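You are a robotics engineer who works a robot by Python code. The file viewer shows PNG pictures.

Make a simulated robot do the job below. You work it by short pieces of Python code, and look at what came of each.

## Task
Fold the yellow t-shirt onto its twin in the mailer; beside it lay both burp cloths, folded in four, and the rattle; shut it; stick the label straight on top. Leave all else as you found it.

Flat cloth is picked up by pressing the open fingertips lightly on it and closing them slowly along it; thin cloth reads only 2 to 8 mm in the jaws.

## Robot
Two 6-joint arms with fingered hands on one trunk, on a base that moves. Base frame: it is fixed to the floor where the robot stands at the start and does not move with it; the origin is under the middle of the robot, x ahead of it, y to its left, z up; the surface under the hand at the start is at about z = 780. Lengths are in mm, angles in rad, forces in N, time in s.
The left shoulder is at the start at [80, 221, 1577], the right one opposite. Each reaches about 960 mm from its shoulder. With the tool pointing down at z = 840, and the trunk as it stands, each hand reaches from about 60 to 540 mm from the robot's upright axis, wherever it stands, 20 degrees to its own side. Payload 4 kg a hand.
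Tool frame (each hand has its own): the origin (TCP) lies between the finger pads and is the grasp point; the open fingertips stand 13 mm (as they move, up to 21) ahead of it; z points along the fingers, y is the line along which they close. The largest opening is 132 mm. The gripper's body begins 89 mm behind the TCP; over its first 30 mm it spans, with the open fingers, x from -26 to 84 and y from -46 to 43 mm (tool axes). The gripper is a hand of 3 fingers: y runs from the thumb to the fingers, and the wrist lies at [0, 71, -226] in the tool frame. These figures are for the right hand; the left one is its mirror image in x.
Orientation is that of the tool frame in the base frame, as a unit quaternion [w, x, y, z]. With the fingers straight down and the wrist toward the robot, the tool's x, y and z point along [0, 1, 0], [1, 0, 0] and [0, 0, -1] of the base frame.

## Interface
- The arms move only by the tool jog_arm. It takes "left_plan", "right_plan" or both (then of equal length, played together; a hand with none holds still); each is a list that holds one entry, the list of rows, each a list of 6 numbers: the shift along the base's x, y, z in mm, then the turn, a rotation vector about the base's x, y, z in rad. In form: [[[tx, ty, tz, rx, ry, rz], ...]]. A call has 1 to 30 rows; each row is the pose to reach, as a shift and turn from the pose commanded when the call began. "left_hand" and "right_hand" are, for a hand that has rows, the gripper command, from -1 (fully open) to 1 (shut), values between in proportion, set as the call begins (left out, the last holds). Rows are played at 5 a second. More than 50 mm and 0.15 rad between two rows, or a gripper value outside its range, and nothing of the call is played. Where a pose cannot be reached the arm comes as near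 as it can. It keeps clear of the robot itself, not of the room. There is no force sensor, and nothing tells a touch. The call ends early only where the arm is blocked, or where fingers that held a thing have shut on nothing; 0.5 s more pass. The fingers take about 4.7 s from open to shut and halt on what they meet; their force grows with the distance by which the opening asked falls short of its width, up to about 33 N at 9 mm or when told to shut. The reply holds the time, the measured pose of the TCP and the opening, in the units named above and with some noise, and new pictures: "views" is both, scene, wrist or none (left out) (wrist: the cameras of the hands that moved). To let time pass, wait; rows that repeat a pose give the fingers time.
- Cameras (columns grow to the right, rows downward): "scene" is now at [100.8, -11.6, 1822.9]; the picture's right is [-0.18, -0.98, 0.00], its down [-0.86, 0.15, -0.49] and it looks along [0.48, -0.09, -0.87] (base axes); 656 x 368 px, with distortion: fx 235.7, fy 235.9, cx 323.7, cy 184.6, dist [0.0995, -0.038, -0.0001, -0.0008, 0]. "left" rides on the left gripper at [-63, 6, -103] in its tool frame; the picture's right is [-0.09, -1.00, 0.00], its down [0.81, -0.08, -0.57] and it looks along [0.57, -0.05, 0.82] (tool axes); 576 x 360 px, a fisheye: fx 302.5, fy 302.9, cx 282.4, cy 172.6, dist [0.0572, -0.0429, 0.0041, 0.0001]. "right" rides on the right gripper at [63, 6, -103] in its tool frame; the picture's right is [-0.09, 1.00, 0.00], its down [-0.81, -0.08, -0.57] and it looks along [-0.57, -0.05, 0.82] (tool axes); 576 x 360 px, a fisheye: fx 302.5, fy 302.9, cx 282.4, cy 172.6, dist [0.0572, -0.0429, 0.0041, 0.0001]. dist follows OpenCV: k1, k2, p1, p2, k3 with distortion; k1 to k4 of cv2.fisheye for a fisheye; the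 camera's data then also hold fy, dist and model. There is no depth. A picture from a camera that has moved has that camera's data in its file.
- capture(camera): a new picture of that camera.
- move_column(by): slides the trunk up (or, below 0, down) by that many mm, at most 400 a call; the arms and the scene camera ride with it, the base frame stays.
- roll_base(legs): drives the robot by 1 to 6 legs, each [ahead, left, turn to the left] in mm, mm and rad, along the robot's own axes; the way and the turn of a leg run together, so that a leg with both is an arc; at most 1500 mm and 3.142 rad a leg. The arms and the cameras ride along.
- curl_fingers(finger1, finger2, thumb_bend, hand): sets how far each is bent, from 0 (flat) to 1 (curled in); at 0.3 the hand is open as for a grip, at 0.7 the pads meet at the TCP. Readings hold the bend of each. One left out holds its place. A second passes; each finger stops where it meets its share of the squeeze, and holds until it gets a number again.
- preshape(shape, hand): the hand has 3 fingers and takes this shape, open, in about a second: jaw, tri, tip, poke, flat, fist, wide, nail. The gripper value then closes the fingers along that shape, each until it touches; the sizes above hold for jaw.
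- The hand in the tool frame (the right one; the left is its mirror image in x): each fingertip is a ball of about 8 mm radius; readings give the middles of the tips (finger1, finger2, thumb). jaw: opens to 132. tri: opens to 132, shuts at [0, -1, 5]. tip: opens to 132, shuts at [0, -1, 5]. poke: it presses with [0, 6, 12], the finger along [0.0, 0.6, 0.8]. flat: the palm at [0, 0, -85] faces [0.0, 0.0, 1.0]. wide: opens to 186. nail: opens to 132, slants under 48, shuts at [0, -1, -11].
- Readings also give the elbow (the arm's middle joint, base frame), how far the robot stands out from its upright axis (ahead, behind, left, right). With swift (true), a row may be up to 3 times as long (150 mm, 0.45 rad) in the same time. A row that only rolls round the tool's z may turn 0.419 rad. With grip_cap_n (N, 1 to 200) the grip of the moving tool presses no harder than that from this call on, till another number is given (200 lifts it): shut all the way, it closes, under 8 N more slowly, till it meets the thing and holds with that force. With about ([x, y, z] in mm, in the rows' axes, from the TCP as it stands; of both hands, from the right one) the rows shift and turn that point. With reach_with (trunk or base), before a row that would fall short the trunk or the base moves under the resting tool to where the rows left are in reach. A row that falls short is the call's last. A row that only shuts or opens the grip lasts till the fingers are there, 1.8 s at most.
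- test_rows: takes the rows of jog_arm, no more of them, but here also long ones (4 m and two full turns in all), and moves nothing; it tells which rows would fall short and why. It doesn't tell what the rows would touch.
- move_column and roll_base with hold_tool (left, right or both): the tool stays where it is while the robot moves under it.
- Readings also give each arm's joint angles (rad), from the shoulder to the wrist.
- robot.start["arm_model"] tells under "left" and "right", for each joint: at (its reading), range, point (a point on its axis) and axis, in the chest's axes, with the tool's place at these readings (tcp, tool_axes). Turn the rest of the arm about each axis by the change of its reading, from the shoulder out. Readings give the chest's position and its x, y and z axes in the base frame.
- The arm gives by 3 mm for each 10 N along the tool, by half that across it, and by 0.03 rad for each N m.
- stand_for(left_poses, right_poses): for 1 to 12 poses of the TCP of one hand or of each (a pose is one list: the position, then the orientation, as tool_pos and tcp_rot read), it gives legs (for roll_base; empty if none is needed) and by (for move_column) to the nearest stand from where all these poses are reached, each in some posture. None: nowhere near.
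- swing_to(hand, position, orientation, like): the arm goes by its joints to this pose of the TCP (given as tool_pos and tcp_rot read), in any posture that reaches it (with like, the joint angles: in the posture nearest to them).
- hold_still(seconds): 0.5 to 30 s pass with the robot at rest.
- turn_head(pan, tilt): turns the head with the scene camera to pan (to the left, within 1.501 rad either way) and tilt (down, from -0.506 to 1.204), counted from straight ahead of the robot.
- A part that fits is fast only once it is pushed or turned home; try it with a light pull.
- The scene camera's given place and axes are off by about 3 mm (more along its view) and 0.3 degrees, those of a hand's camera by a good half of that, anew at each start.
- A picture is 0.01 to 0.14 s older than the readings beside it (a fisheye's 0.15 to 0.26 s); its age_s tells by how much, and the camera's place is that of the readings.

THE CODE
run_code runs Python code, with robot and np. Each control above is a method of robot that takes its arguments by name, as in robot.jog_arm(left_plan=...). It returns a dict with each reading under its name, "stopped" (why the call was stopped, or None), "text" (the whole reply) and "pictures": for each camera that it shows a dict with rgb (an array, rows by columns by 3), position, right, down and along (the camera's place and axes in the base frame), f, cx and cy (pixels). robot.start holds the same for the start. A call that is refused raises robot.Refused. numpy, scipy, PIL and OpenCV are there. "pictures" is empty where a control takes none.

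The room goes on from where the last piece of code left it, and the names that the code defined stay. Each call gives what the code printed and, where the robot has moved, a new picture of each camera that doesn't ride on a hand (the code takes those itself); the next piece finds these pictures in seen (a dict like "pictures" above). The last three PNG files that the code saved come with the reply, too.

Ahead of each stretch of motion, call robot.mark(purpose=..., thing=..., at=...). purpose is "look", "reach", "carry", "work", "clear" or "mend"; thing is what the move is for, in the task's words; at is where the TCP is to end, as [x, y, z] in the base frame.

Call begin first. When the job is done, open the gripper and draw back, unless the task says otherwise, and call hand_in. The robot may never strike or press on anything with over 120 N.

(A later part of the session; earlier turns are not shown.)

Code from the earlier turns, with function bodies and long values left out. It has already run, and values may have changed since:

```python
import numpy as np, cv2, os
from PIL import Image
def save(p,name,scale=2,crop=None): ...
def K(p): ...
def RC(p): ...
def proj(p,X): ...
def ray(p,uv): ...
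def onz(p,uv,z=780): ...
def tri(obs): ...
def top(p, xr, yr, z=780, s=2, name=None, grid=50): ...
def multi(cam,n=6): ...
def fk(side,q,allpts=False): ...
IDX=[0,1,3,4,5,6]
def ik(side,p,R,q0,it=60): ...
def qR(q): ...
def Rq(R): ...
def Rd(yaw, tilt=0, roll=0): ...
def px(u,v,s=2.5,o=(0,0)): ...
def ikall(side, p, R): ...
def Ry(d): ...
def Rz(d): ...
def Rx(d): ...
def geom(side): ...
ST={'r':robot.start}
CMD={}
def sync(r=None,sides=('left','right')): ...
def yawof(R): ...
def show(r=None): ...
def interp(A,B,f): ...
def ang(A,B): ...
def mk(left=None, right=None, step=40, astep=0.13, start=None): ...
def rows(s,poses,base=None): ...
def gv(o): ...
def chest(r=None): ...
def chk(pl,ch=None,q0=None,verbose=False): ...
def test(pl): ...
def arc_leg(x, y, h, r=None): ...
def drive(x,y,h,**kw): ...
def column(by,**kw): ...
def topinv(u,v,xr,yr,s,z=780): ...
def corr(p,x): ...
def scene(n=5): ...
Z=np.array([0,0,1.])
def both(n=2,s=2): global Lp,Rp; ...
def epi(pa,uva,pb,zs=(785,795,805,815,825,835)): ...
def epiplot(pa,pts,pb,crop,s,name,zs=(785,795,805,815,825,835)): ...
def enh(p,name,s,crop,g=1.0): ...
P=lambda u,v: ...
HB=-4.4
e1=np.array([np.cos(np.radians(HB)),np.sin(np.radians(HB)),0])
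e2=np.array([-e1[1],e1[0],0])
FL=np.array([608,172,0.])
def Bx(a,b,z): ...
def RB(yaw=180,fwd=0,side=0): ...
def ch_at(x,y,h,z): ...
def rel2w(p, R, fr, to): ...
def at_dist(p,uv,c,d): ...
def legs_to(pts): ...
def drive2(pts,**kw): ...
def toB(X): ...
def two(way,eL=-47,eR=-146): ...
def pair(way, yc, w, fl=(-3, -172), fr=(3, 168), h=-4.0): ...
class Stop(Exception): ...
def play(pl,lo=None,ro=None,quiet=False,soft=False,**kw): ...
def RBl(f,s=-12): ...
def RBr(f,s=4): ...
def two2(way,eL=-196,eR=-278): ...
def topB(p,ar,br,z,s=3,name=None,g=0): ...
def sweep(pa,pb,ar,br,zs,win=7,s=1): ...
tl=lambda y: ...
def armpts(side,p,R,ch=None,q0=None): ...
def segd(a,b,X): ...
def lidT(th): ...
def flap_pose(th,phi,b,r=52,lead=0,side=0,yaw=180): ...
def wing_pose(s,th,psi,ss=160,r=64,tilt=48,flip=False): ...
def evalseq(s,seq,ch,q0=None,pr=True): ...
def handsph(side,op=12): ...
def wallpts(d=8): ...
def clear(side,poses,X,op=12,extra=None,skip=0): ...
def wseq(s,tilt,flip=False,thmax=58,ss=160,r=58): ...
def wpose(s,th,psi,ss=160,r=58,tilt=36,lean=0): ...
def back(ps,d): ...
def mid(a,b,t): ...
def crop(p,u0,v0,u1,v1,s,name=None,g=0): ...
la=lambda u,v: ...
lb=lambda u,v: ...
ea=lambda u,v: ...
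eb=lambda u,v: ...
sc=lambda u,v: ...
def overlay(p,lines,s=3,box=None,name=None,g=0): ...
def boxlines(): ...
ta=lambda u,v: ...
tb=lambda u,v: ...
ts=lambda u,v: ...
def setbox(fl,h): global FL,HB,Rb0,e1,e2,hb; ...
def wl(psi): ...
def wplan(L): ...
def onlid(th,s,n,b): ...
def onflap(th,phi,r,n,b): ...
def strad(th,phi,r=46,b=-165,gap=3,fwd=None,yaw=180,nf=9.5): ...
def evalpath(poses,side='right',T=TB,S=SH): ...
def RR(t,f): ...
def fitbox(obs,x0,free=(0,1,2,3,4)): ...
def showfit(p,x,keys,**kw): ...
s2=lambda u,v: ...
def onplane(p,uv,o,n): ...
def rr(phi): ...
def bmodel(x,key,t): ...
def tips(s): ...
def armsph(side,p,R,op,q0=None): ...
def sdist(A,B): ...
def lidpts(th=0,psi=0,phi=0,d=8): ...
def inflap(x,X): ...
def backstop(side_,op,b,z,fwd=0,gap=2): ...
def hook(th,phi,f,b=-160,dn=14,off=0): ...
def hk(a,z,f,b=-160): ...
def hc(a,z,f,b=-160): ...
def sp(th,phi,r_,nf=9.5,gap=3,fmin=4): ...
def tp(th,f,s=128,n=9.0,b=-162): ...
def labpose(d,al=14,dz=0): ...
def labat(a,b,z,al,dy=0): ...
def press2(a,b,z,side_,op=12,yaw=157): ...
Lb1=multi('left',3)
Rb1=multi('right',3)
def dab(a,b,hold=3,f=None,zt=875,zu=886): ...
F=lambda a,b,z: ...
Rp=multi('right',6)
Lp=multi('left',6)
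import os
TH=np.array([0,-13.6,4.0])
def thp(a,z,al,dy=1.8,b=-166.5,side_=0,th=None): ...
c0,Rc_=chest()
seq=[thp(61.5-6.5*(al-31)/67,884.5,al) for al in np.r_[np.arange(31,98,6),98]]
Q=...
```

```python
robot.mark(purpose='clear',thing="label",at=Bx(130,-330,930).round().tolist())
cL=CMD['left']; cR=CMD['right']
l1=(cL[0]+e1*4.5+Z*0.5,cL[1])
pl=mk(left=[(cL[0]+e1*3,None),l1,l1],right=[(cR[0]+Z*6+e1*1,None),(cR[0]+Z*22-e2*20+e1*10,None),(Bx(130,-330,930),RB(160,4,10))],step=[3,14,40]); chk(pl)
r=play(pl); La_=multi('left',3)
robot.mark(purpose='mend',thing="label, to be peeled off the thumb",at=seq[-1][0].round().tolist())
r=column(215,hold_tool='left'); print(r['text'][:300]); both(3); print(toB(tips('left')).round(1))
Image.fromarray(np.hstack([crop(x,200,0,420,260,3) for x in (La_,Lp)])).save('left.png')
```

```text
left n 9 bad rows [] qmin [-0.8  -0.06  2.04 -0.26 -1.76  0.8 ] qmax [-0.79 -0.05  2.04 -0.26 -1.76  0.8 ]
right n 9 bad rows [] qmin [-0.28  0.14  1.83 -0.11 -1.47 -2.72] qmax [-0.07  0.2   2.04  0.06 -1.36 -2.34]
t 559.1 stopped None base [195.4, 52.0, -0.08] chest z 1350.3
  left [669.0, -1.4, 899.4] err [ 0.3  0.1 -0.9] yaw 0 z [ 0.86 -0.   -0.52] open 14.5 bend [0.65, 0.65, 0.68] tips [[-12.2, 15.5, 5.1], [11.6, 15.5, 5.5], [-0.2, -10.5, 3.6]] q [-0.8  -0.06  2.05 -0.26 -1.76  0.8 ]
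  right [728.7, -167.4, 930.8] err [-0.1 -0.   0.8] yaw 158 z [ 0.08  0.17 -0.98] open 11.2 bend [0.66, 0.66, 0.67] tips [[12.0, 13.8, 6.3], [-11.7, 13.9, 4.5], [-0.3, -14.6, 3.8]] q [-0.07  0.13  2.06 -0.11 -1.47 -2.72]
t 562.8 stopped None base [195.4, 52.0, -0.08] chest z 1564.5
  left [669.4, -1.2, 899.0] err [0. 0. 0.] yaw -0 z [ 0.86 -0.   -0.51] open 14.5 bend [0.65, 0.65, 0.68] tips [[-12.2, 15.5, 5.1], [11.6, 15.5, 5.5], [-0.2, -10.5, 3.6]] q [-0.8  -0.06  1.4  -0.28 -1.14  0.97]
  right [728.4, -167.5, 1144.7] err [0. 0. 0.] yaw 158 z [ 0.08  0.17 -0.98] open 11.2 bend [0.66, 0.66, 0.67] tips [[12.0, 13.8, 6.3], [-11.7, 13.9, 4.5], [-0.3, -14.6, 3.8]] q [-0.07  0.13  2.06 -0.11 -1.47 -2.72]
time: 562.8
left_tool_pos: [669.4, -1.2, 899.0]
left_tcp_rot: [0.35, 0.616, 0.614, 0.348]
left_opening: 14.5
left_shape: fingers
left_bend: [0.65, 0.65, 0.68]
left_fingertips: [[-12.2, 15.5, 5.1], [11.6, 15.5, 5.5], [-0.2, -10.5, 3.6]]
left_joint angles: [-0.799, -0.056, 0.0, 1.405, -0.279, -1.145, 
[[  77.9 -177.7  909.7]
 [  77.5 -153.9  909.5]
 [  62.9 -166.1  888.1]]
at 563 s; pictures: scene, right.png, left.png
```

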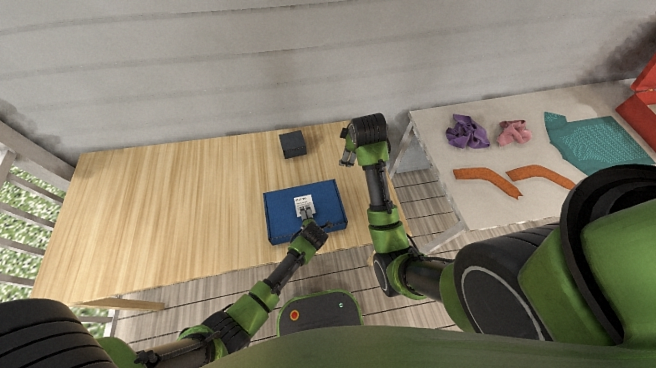

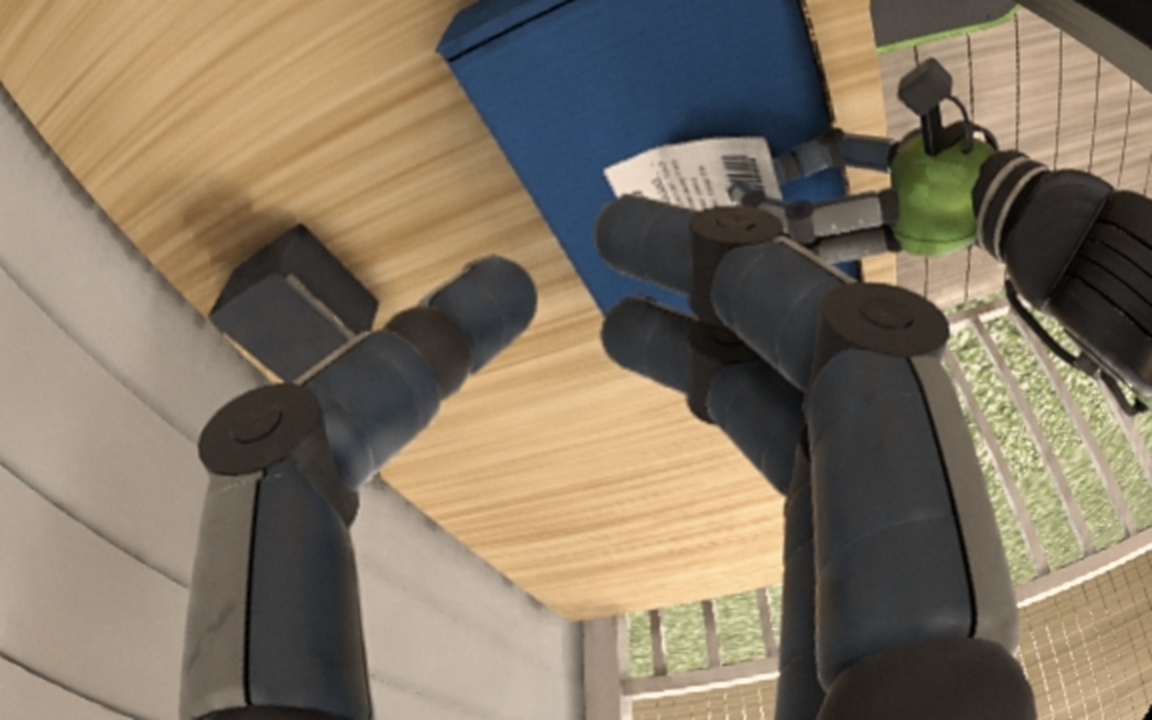

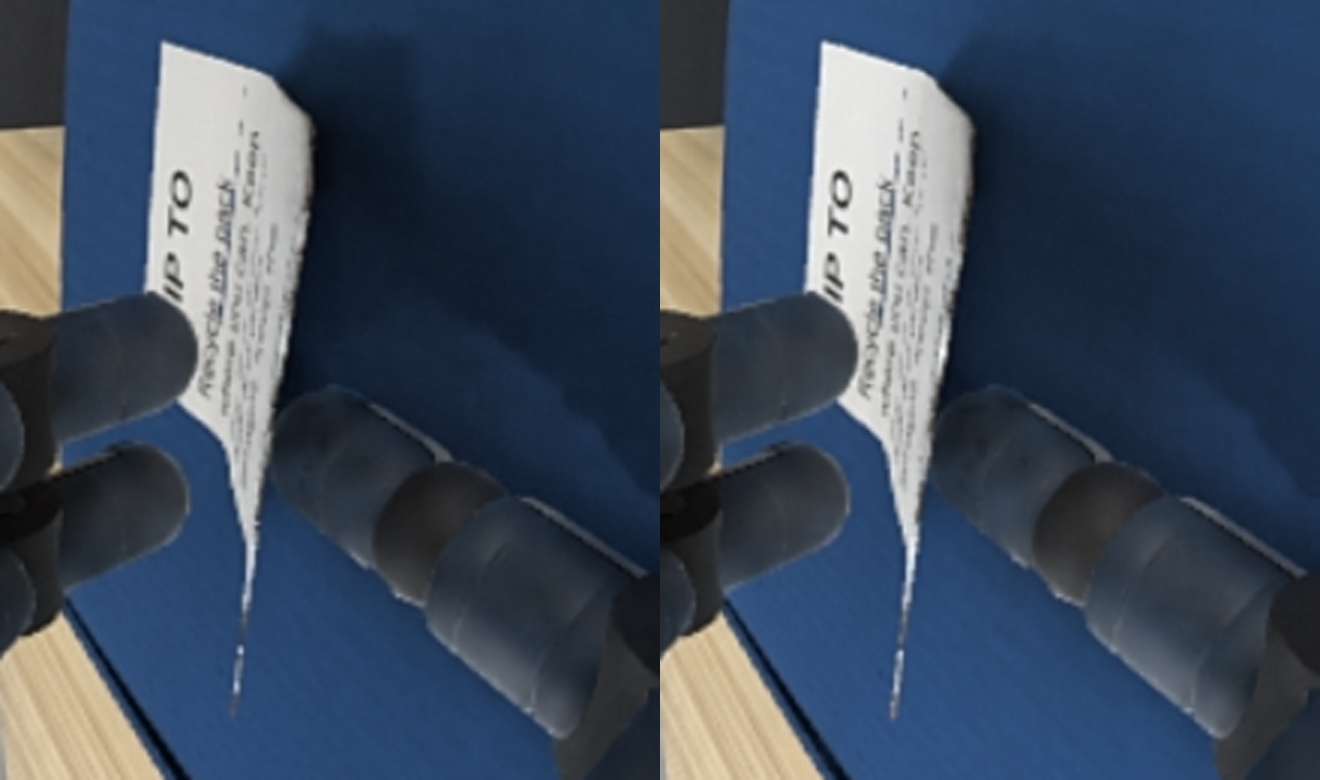

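```python
r=robot.curl_fingers(finger1=0.555,finger2=0.555,hand='left'); ST['r']=r; print(r['left_fingertips'],r['left_opening'])
TH=np.array([0,-10.7,3.7]); 
als=[34,40,47,55,63,71,79,86,91,94.5,96.5,97.5]
seq=[thp(62.9-7*(al-31)/66.5,888-4*(al-31)/66.5,al,dy=1.8*(97.5-al)/66.5+0.8*(al-31)/66.5,b=-166.3) for al in als]
chk({'left':seq}); t=test({'left':seq})
if 'every row' in t['text']:
    r=play({'left':seq},soft=True); both(3); print(toB(tips('left')).round(1)); topB(Lp,(0,220),(-240,-100),869,4,'s.png');
```

```text
[[-12.3, 22.3, 6.2], [12.0, 21.6, 5.7], [-0.2, -10.5, 3.6]] 20.5
left n 12 bad rows [] qmin [-0.77 -0.04  0.34 -0.22 -1.88  0.43] qmax [-0.43  0.71  1.42  0.36 -1.19  0.91]
every row is in reach
left fingertips at the last pose, as now bent (base frame): [[692.0, -13.0, 878.0], [692.0, 11.0, 878.0], [659.0, -1.0, 885.0]]
t 567.2 stopped None base [195.4, 52.0, -0.08] chest z 1564.5
  left [671.6, -1.9, 886.1] err [ 0.4 -0.3 -0.2] yaw -1 z [-0.13  0.   -0.99] open 30.8 bend [0.55, 0.55, 0.68] tips [[-12.1, 33.2, 4.9], [12.3, 33.2, 4.8], [-0.2, -10.5, 3.6]] q [-0.43  0.65  0.45  0.37 -1.85  0.46]
  right [728.3, -167.9, 1145.0] err [-0.1 -0.4  0.3] yaw 158 z [ 0.08  0.17 -0.98] open 11.2 bend [0.66, 0.66, 0.67] tips [[12.0, 13.8, 6.3], [-11.7, 13.9, 4.5], [-0.3, -14.6, 3.8]] q [-0.07  0.13  2.07 -0.11 -1.47 -2.72]
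[[  99.9 -177.9  876.8]
 [  99.4 -153.5  876.9]
 [  56.5 -166.9  883.9]]
at 567 s; pictures: scene, left.png, right.png, s.png
```

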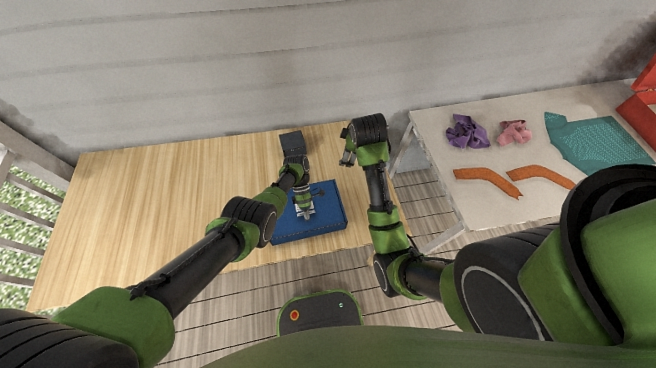

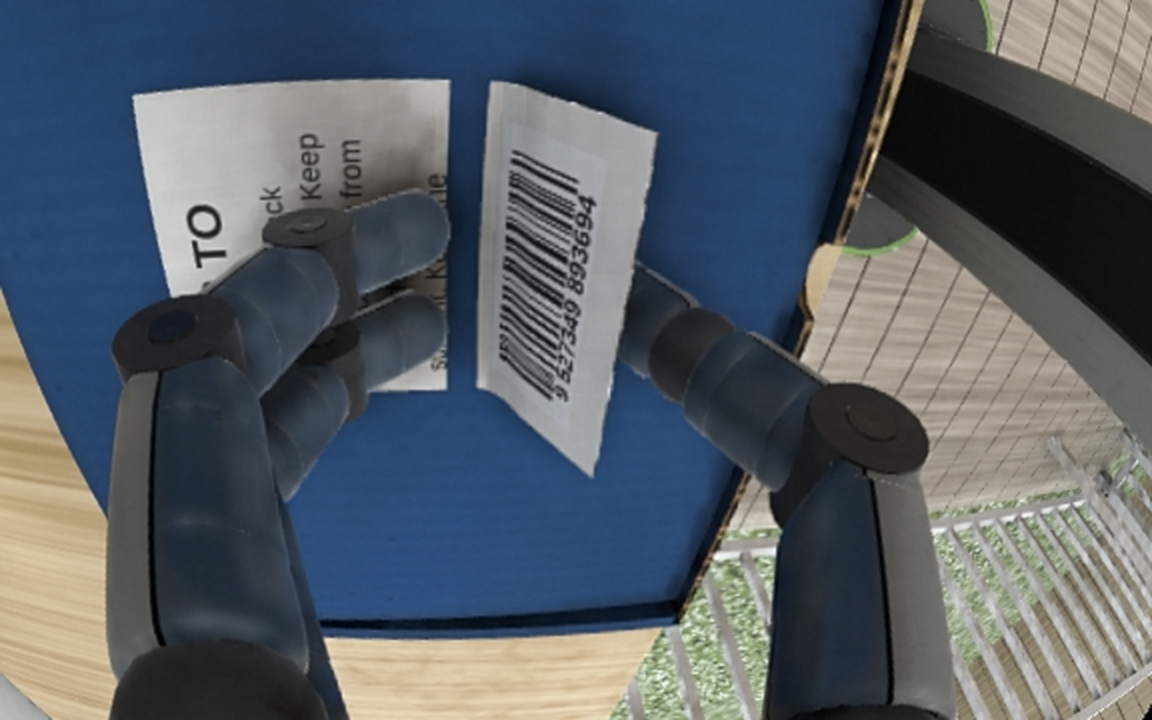

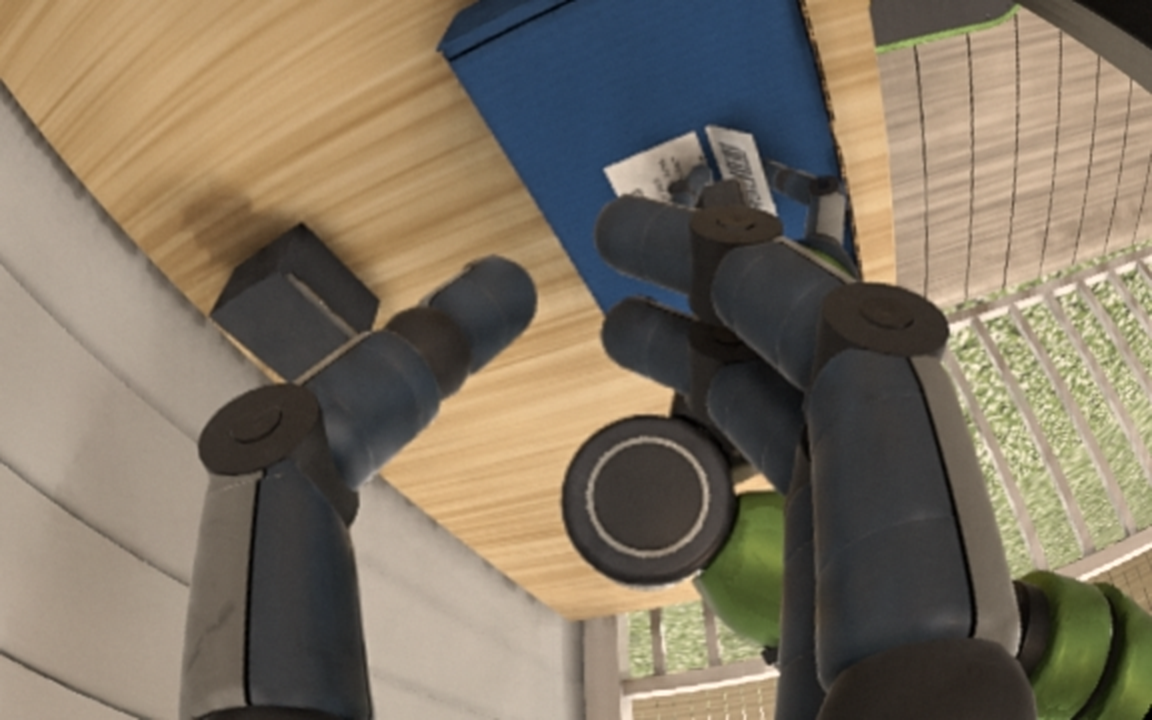

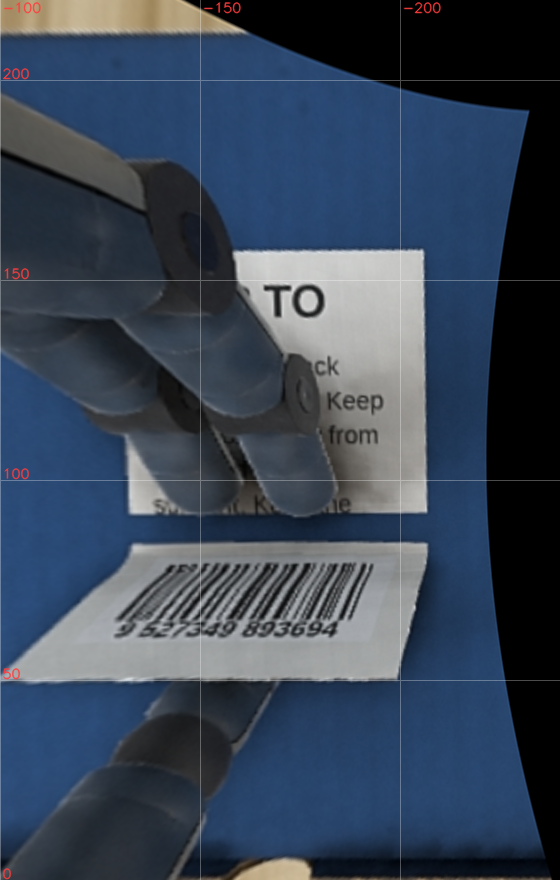

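```python
ps=thp(55.4,882.6,98.7,dy=0.8,b=-166.3)
r=play({'left':[ps,ps]},soft=True)
robot.mark(purpose='clear',thing="label",at=ps[0].round().tolist())
r=robot.curl_fingers(thumb_bend=0.59,hand='left'); ST['r']=r; show(); both(3); print(toB(tips('left')).round(1)); topB(Lp,(0,220),(-240,-100),869,4,'s.png');
```

```text
t 568.2 stopped None base [195.4, 52.0, -0.08] chest z 1565.9
  left [671.3, -2.1, 886.1] err [ 0.6 -0.5  1.5] yaw -1 z [-0.15  0.   -0.99] open 31.9 bend [0.54, 0.55, 0.68] tips [[-12.4, 34.0, 4.0], [11.6, 33.2, 4.0], [-0.2, -10.5, 3.6]] q [-0.43  0.75  0.24  0.37 -1.77  0.41]
  right [728.1, -167.7, 1145.1] err [-0.3 -0.2  0.4] yaw 158 z [ 0.08  0.17 -0.98] open 11.2 bend [0.66, 0.66, 0.67] tips [[12.0, 13.8, 6.3], [-11.7, 13.9, 4.5], [-0.3, -14.6, 3.8]] q [-0.07  0.13  2.07 -0.11 -1.47 -2.72]
t 569.1 stopped None base [195.4, 52.0, -0.08] chest z 1565.9
  left [671.1, -2.1, 886.0] err [ 0.4 -0.5  1.4] yaw -1 z [-0.15  0.   -0.99] open 38.5 bend [0.54, 0.55, 0.64] tips [[-12.3, 35.5, 4.0], [11.6, 33.2, 4.0], [-0.3, -18.5, 4.1]] q [-0.43  0.75  0.24  0.36 -1.77  0.41]
  right [728.4, -167.9, 1145.1] err [ 0.  -0.4  0.4] yaw 158 z [ 0.08  0.17 -0.98] open 11.2 bend [0.66, 0.66, 0.67] tips [[12.0, 13.8, 6.3], [-11.7, 13.9, 4.5], [-0.3, -14.6, 3.8]] q [-0.07  0.13  2.07 -0.11 -1.47 -2.72]
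[[ 101.5 -178.6  876.7]
 [  99.  -154.8  877. ]
 [  48.  -167.2  884.7]]
at 569 s; pictures: scene, left.png, right.png, s.png
```

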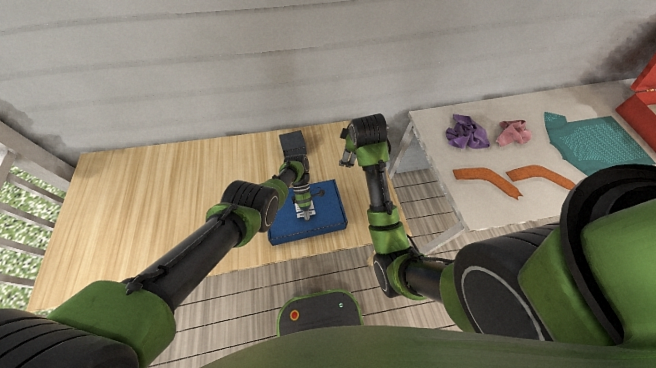

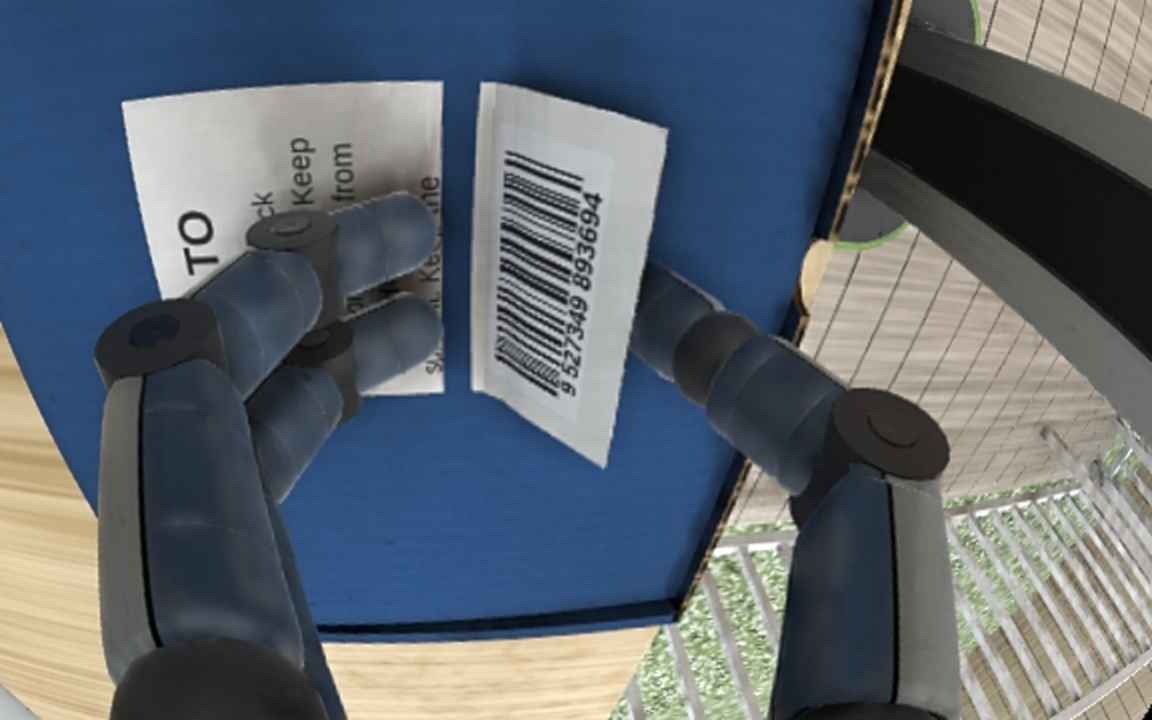

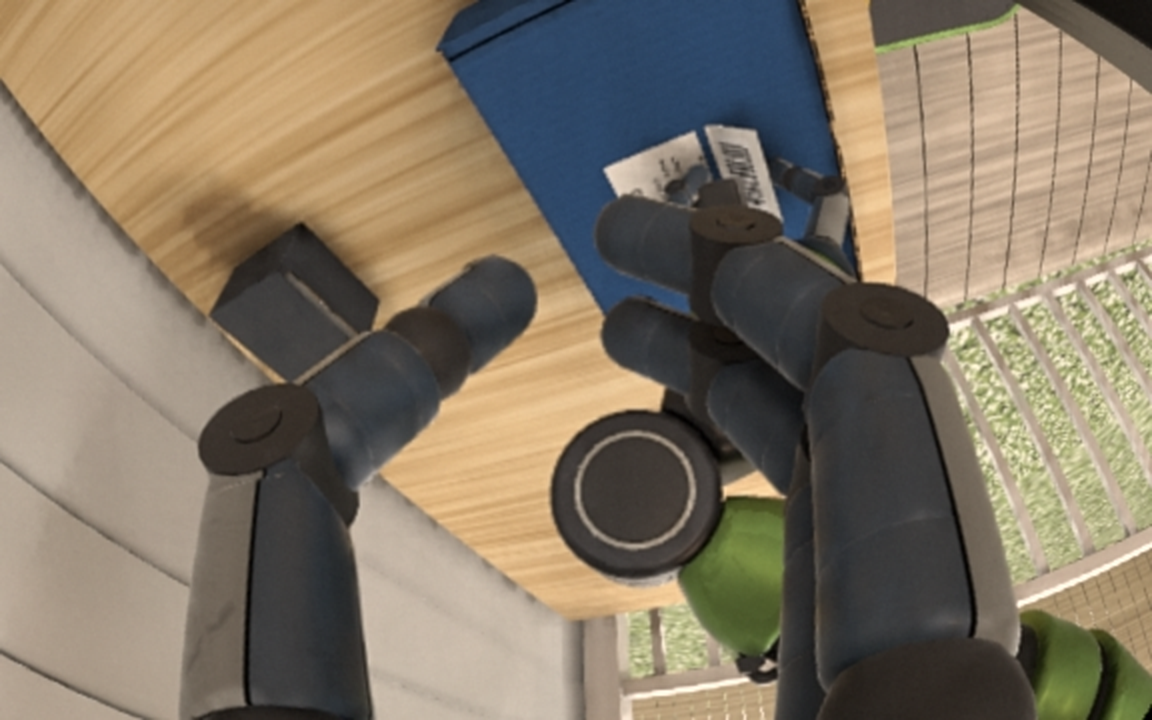

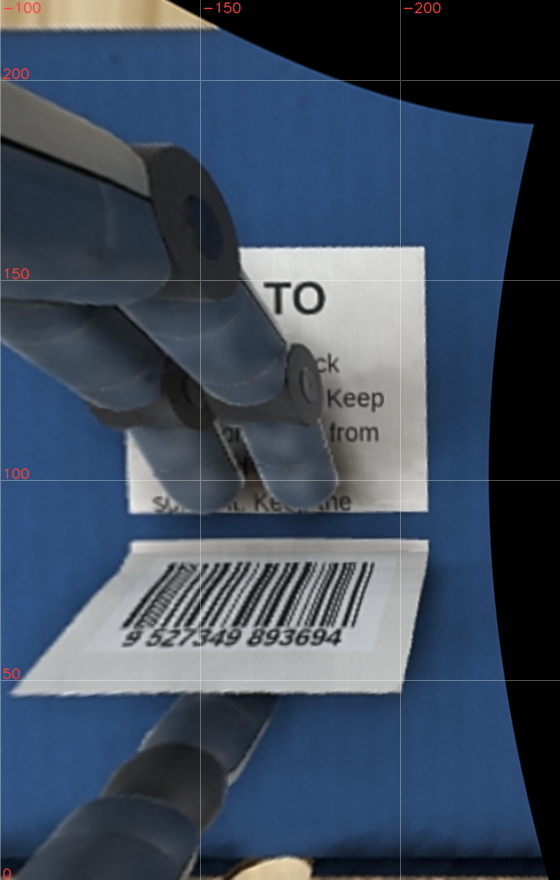

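```python
r=robot.curl_fingers(thumb_bend=0.48,hand='left'); ST['r']=r; show(); both(3); print(toB(tips('left')).round(1)); topB(Lp,(0,220),(-240,-100),869,4,'s.png');
```

```text
t 570.5 stopped None base [195.4, 52.0, -0.08] chest z 1565.9
  left [670.6, -2.0, 885.8] err [-0.1 -0.4  1.2] yaw -1 z [-0.15  0.   -0.99] open 56.5 bend [0.53, 0.54, 0.56] tips [[-12.2, 36.5, 2.3], [11.6, 33.2, 4.0], [-0.1, -34.8, 5.3]] q [-0.43  0.75  0.24  0.36 -1.77  0.41]
  right [728.4, -167.9, 1145.1] err [ 0.  -0.4  0.4] yaw 158 z [ 0.08  0.17 -0.98] open 11.2 bend [0.66, 0.66, 0.67] tips [[12.0, 13.8, 6.3], [-11.7, 13.9, 4.5], [-0.3, -14.6, 3.8]] q [-0.07  0.13  2.07 -0.11 -1.47 -2.72]
[[ 102.3 -178.4  877.9]
 [  98.5 -154.7  876.7]
 [  31.2 -167.1  885.9]]
at 571 s; pictures: scene, left.png, right.png, s.png
```

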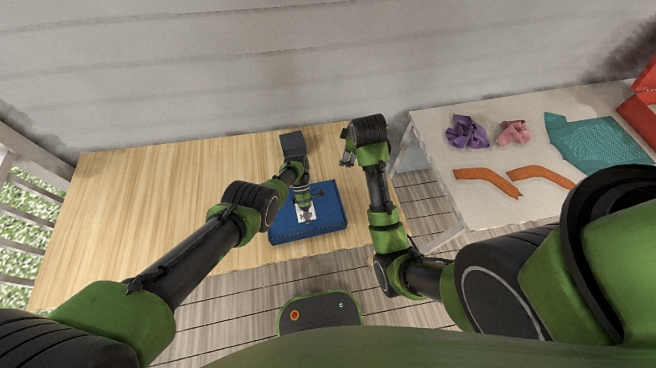

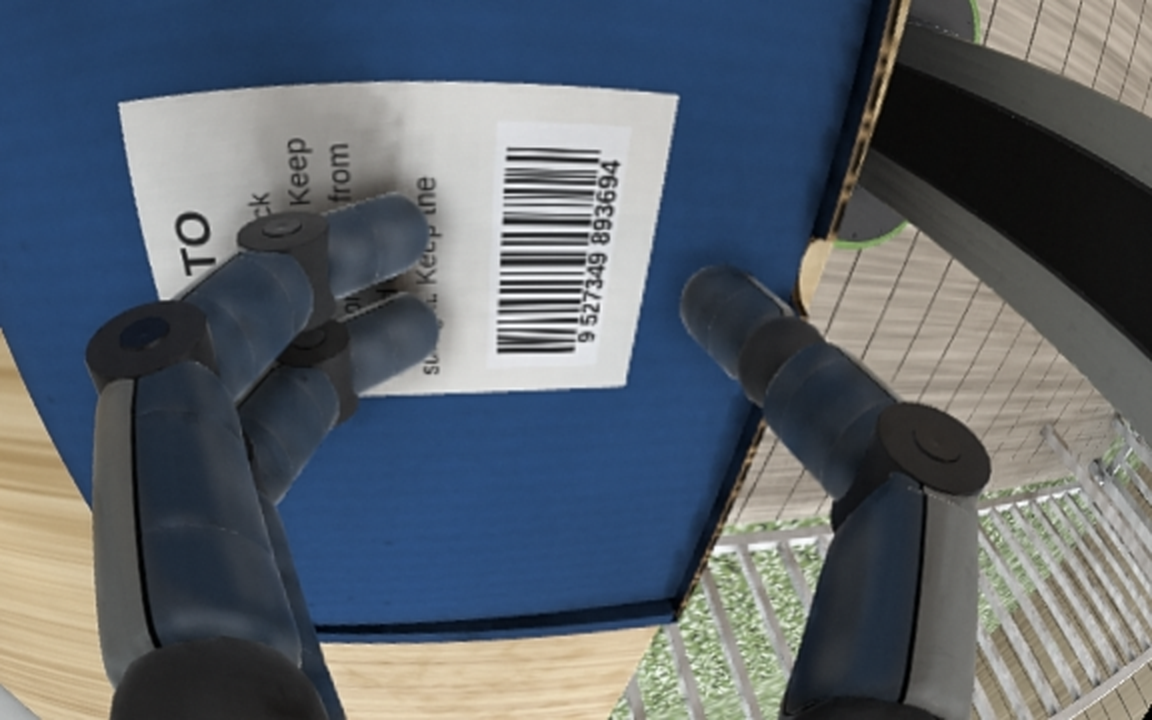

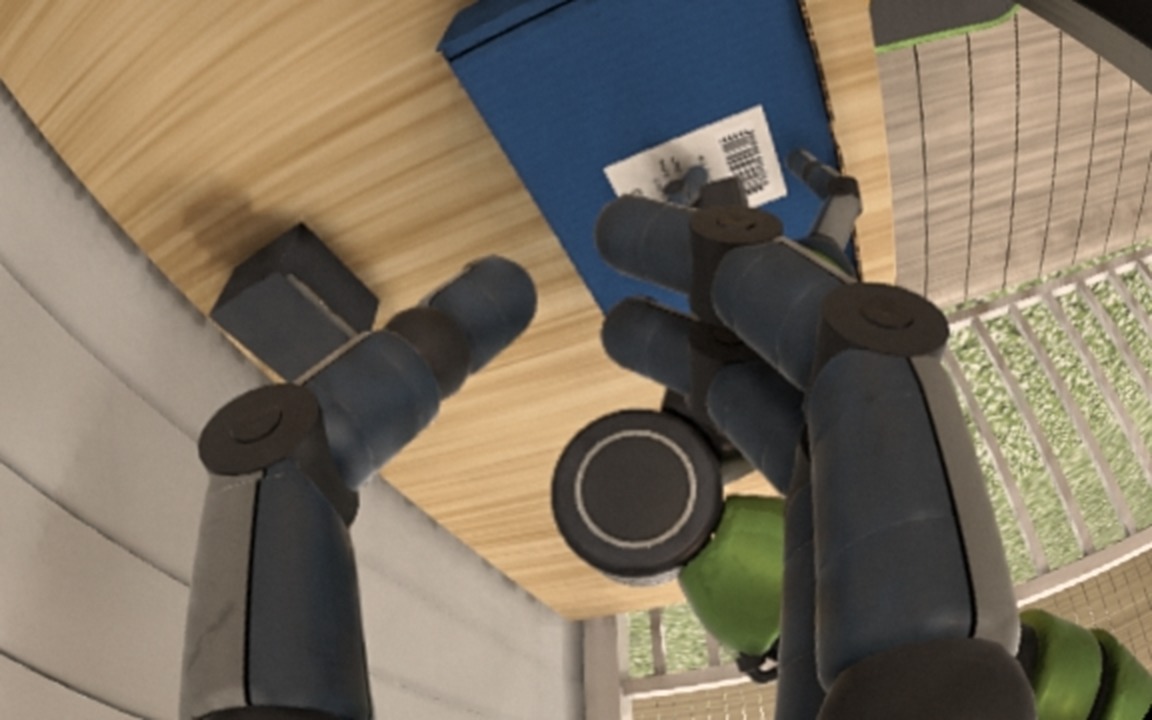

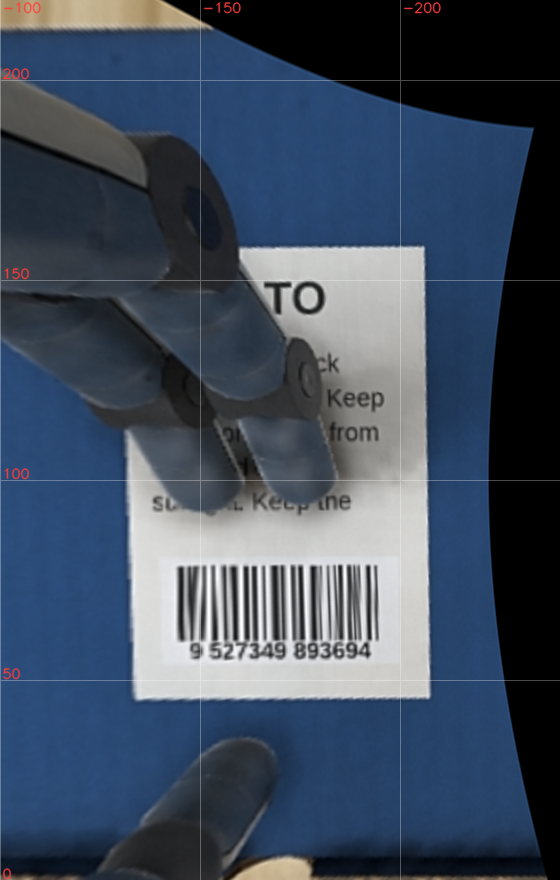

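```python
show()
FT=np.array([0,34.,4.])
def fp(a,b,z,al=95):
    R=Rz(HB+0.8)@Ry(-(90-al))@Rd(0); return Bx(a,b,z)-R@FT,R
def dab2(a,b,zt,hold=2): return [fp(a,b,885),fp(a,b,878.5),fp(a,b,zt)]+[fp(a,b,zt)]*hold+[fp(a,b,883)]
seq=[fp(100,-167,883,97.5),fp(99,-176,887,96)]+dab2(98,-186,874)+[fp(80,-186,887)]+dab2(61,-186,872.5)+[fp(61,-170,887)]+dab2(61,-153.5,872.5)
seq2=[fp(80,-153.5,887)]+dab2(98,-153,874)
chk({'left':seq+seq2}); t=test({'left':seq})
if 'every row' in t['text']:
    robot.mark(purpose='work',thing="label, pressed onto the lid",at=fp(61,-153.5,873)[0].round().tolist())
    r=play({'left':seq+seq2[:-1]},soft=True); print(toB(tips('left')).round(1)); both(3); topB(Lp,(0,220),(-240,-100),869,4,'s.png');
```

```text
t 570.5 stopped None base [195.4, 52.0, -0.08] chest z 1565.9
  left [670.6, -2.0, 885.8] err [-0.1 -0.4  1.2] yaw -1 z [-0.15  0.   -0.99] open 56.5 bend [0.53, 0.54, 0.56] tips [[-12.2, 36.5, 2.3], [11.6, 33.2, 4.0], [-0.1, -34.8, 5.3]] q [-0.43  0.75  0.24  0.36 -1.77  0.41]
  right [728.4, -167.9, 1145.1] err [ 0.  -0.4  0.4] yaw 158 z [ 0.08  0.17 -0.98] open 11.2 bend [0.66, 0.66, 0.67] tips [[12.0, 13.8, 6.3], [-11.7, 13.9, 4.5], [-0.3, -14.6, 3.8]] q [-0.07  0.13  2.07 -0.11 -1.47 -2.72]
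left n 29 bad rows [] qmin [-0.51  0.39  0.33  0.35 -2.    0.45] qmax [-0.42  0.71  0.92  0.42 -1.74  0.58]
every row is in reach
left fingertips at the last pose, as now bent (base frame): [[667.0, 0.0, 884.0], [665.0, 24.0, 883.0], [596.0, 13.0, 889.0]]
t 576.5 stopped None base [195.4, 52.0, -0.08] chest z 1564.9
  left [670.1, 11.0, 882.5] err [ 1.  -0.2  1.6] yaw -1 z [-0.09  0.   -1.  ] open 68.0 bend [0.53, 0.55, 0.48] tips [[-11.4, 37.1, 1.9], [11.2, 34.4, 2.6], [-0.4, -45.4, 4.2]] q [-0.42  0.55  0.64  0.35 -1.9   0.47]
  right [728.8, -167.7, 1145.3] err [ 0.4 -0.2  0.6] yaw 158 z [ 0.08  0.17 -0.98] open 11.2 bend [0.66, 0.66, 0.67] tips [[12.0, 13.8, 6.3], [-11.7, 13.9, 4.5], [-0.3, -14.6, 3.8]] q [-0.07  0.13  2.07 -0.11 -1.47 -2.72]
[[ 102.4 -164.5  877.3]
 [  99.4 -141.9  876.9]
 [  19.9 -154.7  882.4]]
at 576 s; pictures: scene, left.png, right.png, s.png
```

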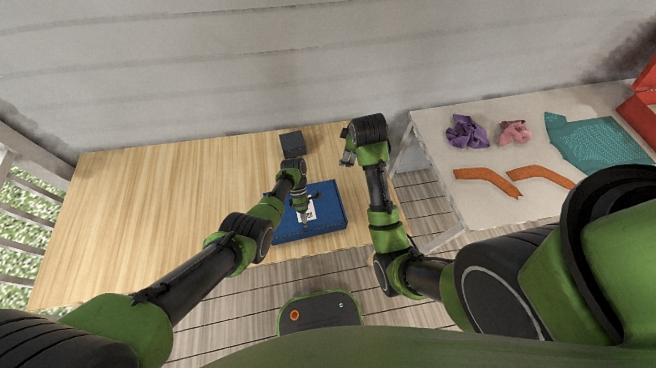

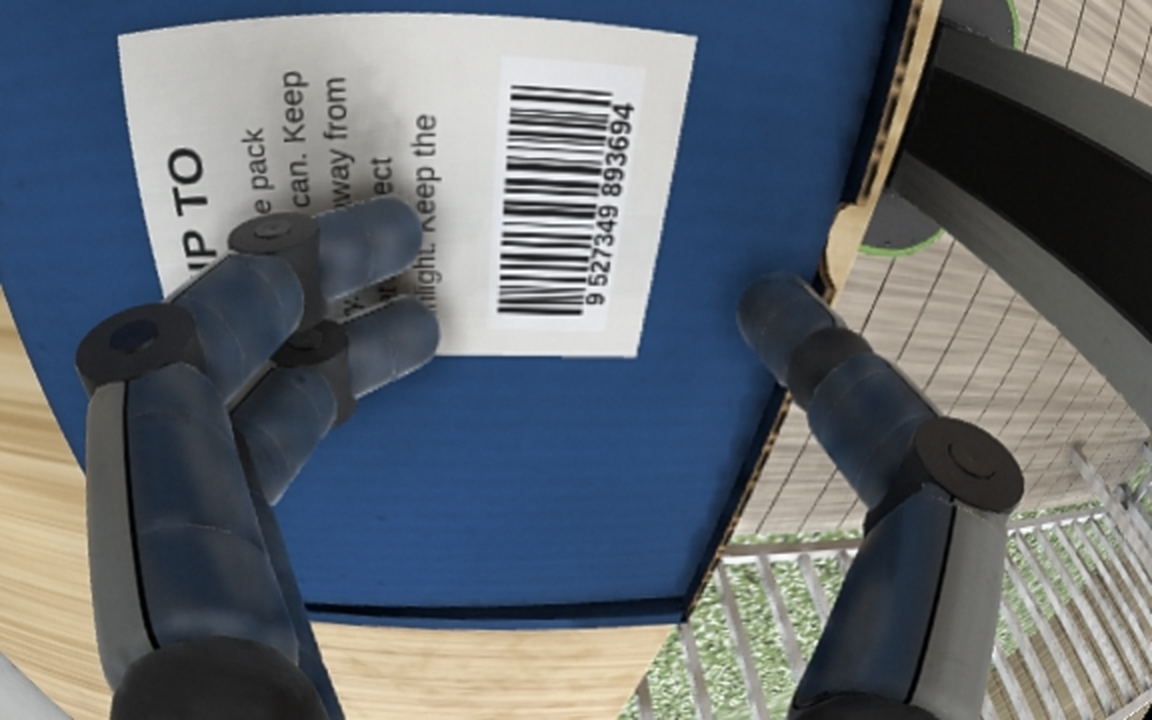

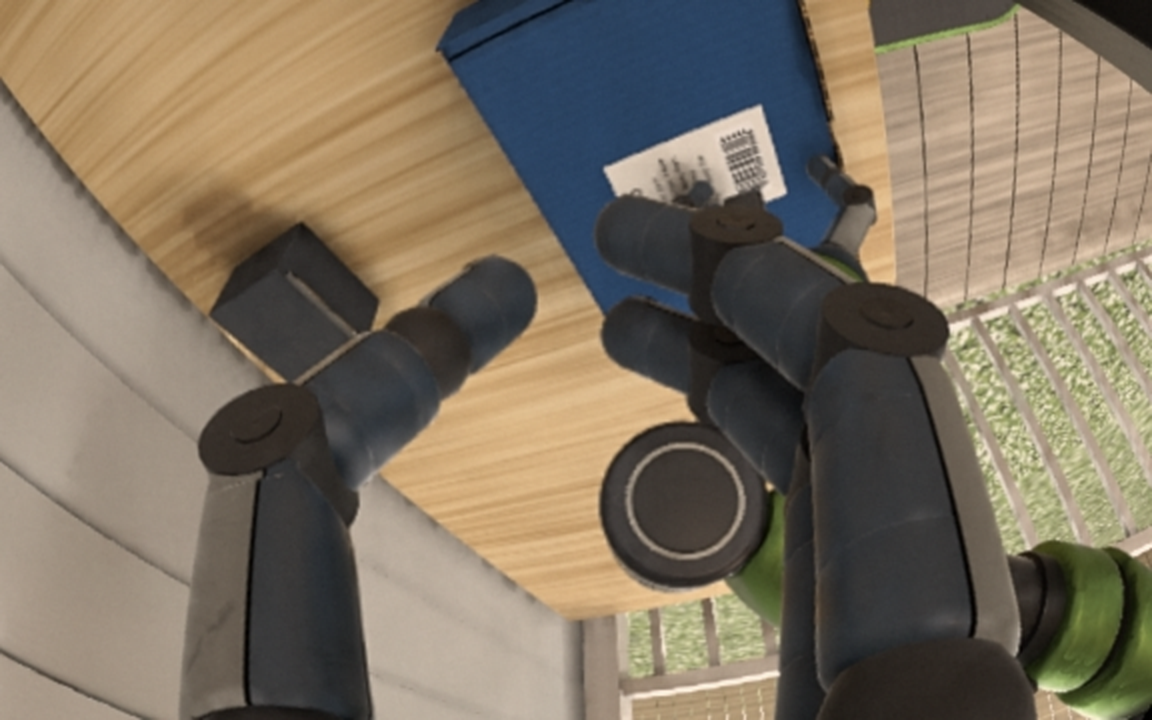

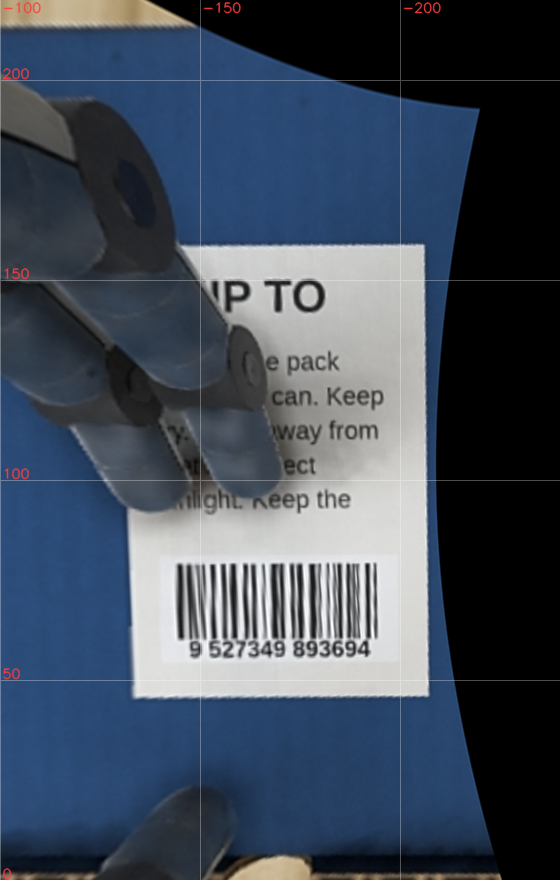

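```python
cL=CMD['left']; cR=CMD['right']
endL=(Bx(-20,70,1060),Rz(HB)@Ry(-35)@Rd(0)); endR=(cR[0]+np.array([-130,-70,0]),cR[1])
robot.mark(purpose='clear',thing="mailer",at=endL[0].round().tolist())
p1=mk(left=[(cL[0]+Z*22,None)],step=11)
p2=mk(left=[(Bx(45,-120,960),mid(cL,endL,.35)),endL],right=[(cR[0]+np.array([-40,-25,0]),None),endR],step=[30,45],start={'left':p1['left'][-1],'right':cR})
chk({'left':p1['left']+p2['left']}); chk({'right':p2['right']})
r=play(p1,soft=True,quiet=True); print(r['stopped']); Lf=multi('left',4)
r=play(p2,lo=132,ro=132,soft=True,grip_cap_n=200)
r=robot.hold_still(seconds=3); ST['r']=r
both(5); S3=scene(8); crop(S3,245,165,365,260,8,'s.png')
Image.fromarray(np.hstack([topB(Lf,(-10,220),(-250,-90),869,4),topB(S3,(-10,220),(-345,15),869,4)])).save('right.png')
```

```text
left n 10 bad rows [2, 3, 4, 5, 6, 7, 8, 9] qmin [-0.43 -0.38  0.69  0.01 -2.01  0.08] qmax [-0.02  0.54  2.3   0.36 -1.93  0.58]
right n 8 bad rows [] qmin [-0.05 -0.17  2.09 -0.09 -1.49 -2.94] qmax [ 0.2   0.1   2.39  0.07 -1.47 -2.74]
None
STOP time: 579.1
left_tool_pos: [667.5, 14.0, 906.6]
left_tcp_rot: [-0.027, 0.713, 0.7, -0.029]
left_opening: 130.9
left_shape: jaw
left_bend: [0.3, 0.3, 0.31]
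left_fingertips: [[-12.0, 73.7, 5.3], [12.2, 73.5, 6.7], [-0.2, -74.5, 4.1]]
left_joint angles: [-0.417, 0.463, 0.0, 0.866, 0.368, -2.014, 0.518]
left_elbow: [469.0, 168.0, 1246.0]
left hand out of reach, approached as far as the arm can: row 1 (row 1: joint 5 at its end (1 is at the shoulder); short by 18.0 mm and 0.052 rad)
right_tool_pos: [715.2, -175.2, 1145.4]
right_tcp_rot: [0.083, -0.555, 0.826, 0.049]
right_opening: 131.8
right_shape: jaw
right_bend: [0.3, 0.3, 0.27]
right_fingertips: [[12.7, 73.2, 5.4], [-11.9, 74.0, 5.2], [0.4, -
t 579.1 stopped None base [195.4, 52.0, -0.08] chest z 1564.9
  left [667.5, 14.0, 906.6] err [0. 0. 0.] yaw -1 z [-0.08 -0.   -1.  ] open 130.9 bend [0.3, 0.3, 0.31] tips [[-12.0, 73.7, 5.3], [12.2, 73.5, 6.7], [-0.2, -74.5, 4.1]] q [-0.42  0.46  0.87  0.37 -2.01  0.52]
  right [715.2, -175.2, 1145.4] err [0. 0. 0.] yaw 158 z [ 0.08  0.17 -0.98] open 131.8 bend [0.3, 0.3, 0.27] tips [[12.7, 73.2, 5.4], [-11.9, 74.0, 5.2], [0.4, -75.5, 4.5]] q [-0.05  0.1   2.11 -0.1  -1.48 -2.74]
at 582 s; pictures: scene, left.png, s.png
```

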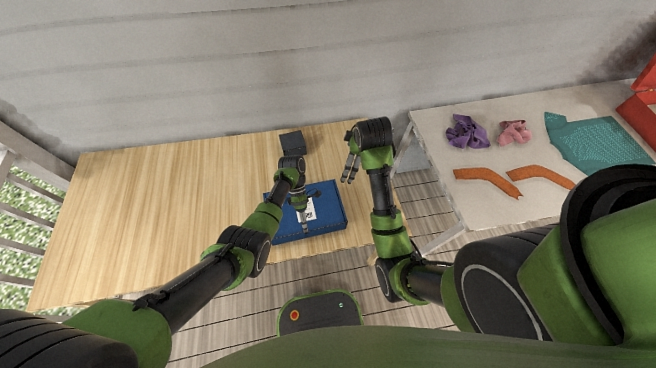

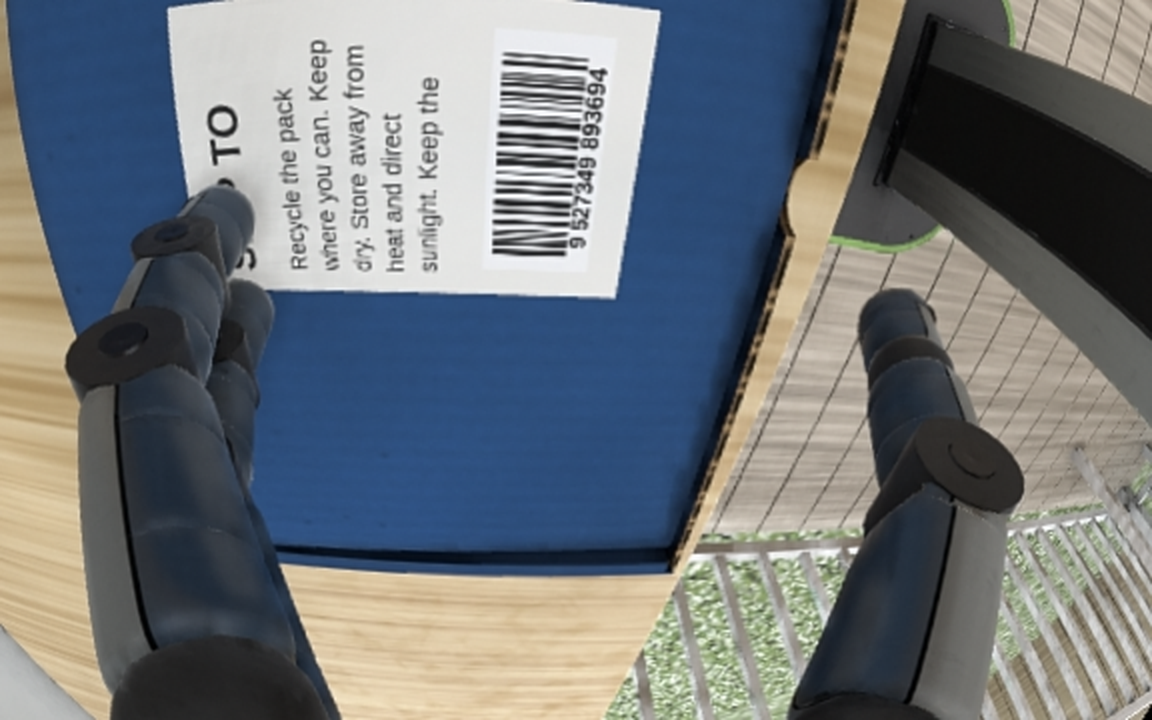

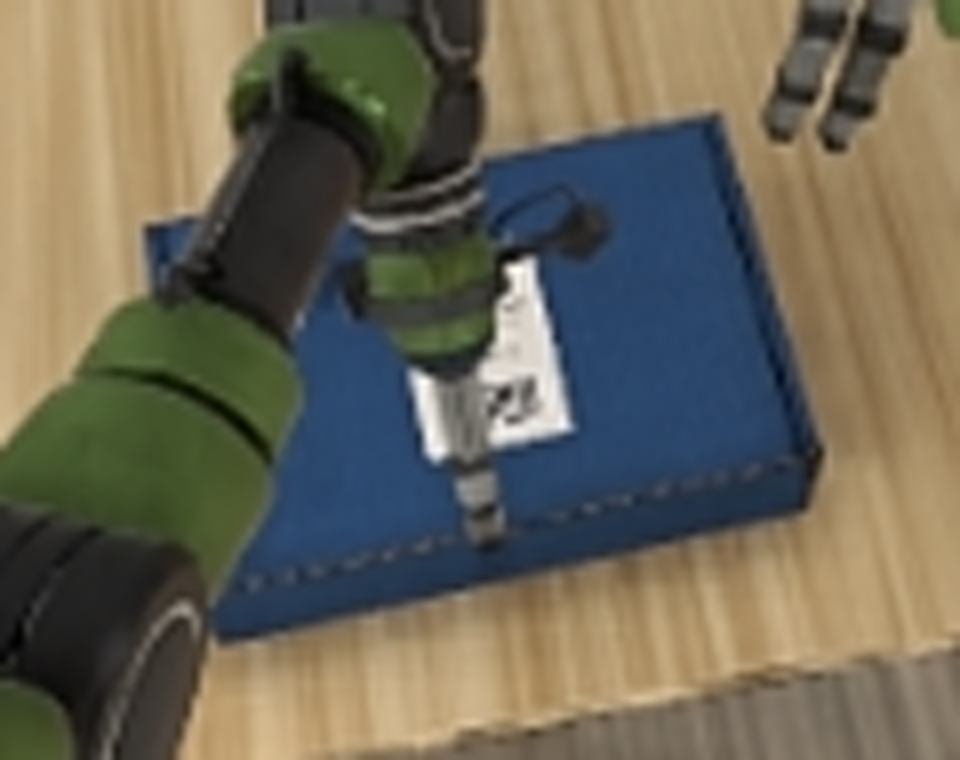

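```python
cL=CMD['left']; cR=CMD['right']
TO=np.array([0,-75.,4])
WL=[thp(-14,918,80,dy=0.8,b=-148,th=TO),thp(-20,942,60,dy=0.8,b=-100,th=TO),thp(-70,975,35,dy=0.8,b=30,th=TO)]
endR=(cR[0]+np.array([-115,-65,0]),cR[1])
pl=mk(left=WL,right=[interp(cR,endR,.15),interp(cR,endR,.5),endR],step=[25,35,45]); Q=chk(pl)
XB=np.vstack([lidpts(90,90,90)+Z*2,wallpts()]); print([c[0] for c in clear('left',pl['left'],XB,132)])
t=test(pl)
if 'every row' in t['text']:
    robot.mark(purpose='clear',thing="mailer",at=WL[-1][0].round().tolist())
    r=play(pl); both(4); S3=scene(8); crop(S3,245,165,365,260,8,'s.png')
    Image.fromarray(np.hstack([topB(Lf,(-10,220),(-250,-90),869,4),topB(S3,(-10,220),(-345,15),869,4)])).save('t.png')
```

```text
left n 9 bad rows [0] qmin [-0.49 -0.62  1.1  -0.1  -2.01  0.39] qmax [-0.33  0.35  2.27  0.33 -1.41  0.59]
right n 9 bad rows [] qmin [-0.04 -0.16  2.12 -0.08 -1.5  -2.94] qmax [ 0.2   0.08  2.39  0.08 -1.48 -2.75]
[38, 42, 51, 59, 67, 79, 92, 106, 123]
left hand would fall short: row 1, 2, 3, 4, 5, 6, 7, 8, 9 (row 1: joint 5 at its end (1 is at the shoulder); short by 15.0 mm and 0.122 rad; another posture of the arm reaches the last pose; with reach_with the robot looks for a place from which the rows are in reach)
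left fingertips at the last pose, as now bent (base frame): [[626.0, 185.0, 1098.0], [628.0, 209.0, 1097.0], [541.0, 199.0, 975.0]]
right fingertips at the last pose, as now bent (base frame): [[528.0, -222.0, 1138.0], [537.0, -201.0, 1142.0], [670.0, -268.0, 1142.0]]
at 582 s; pictures: scene
```

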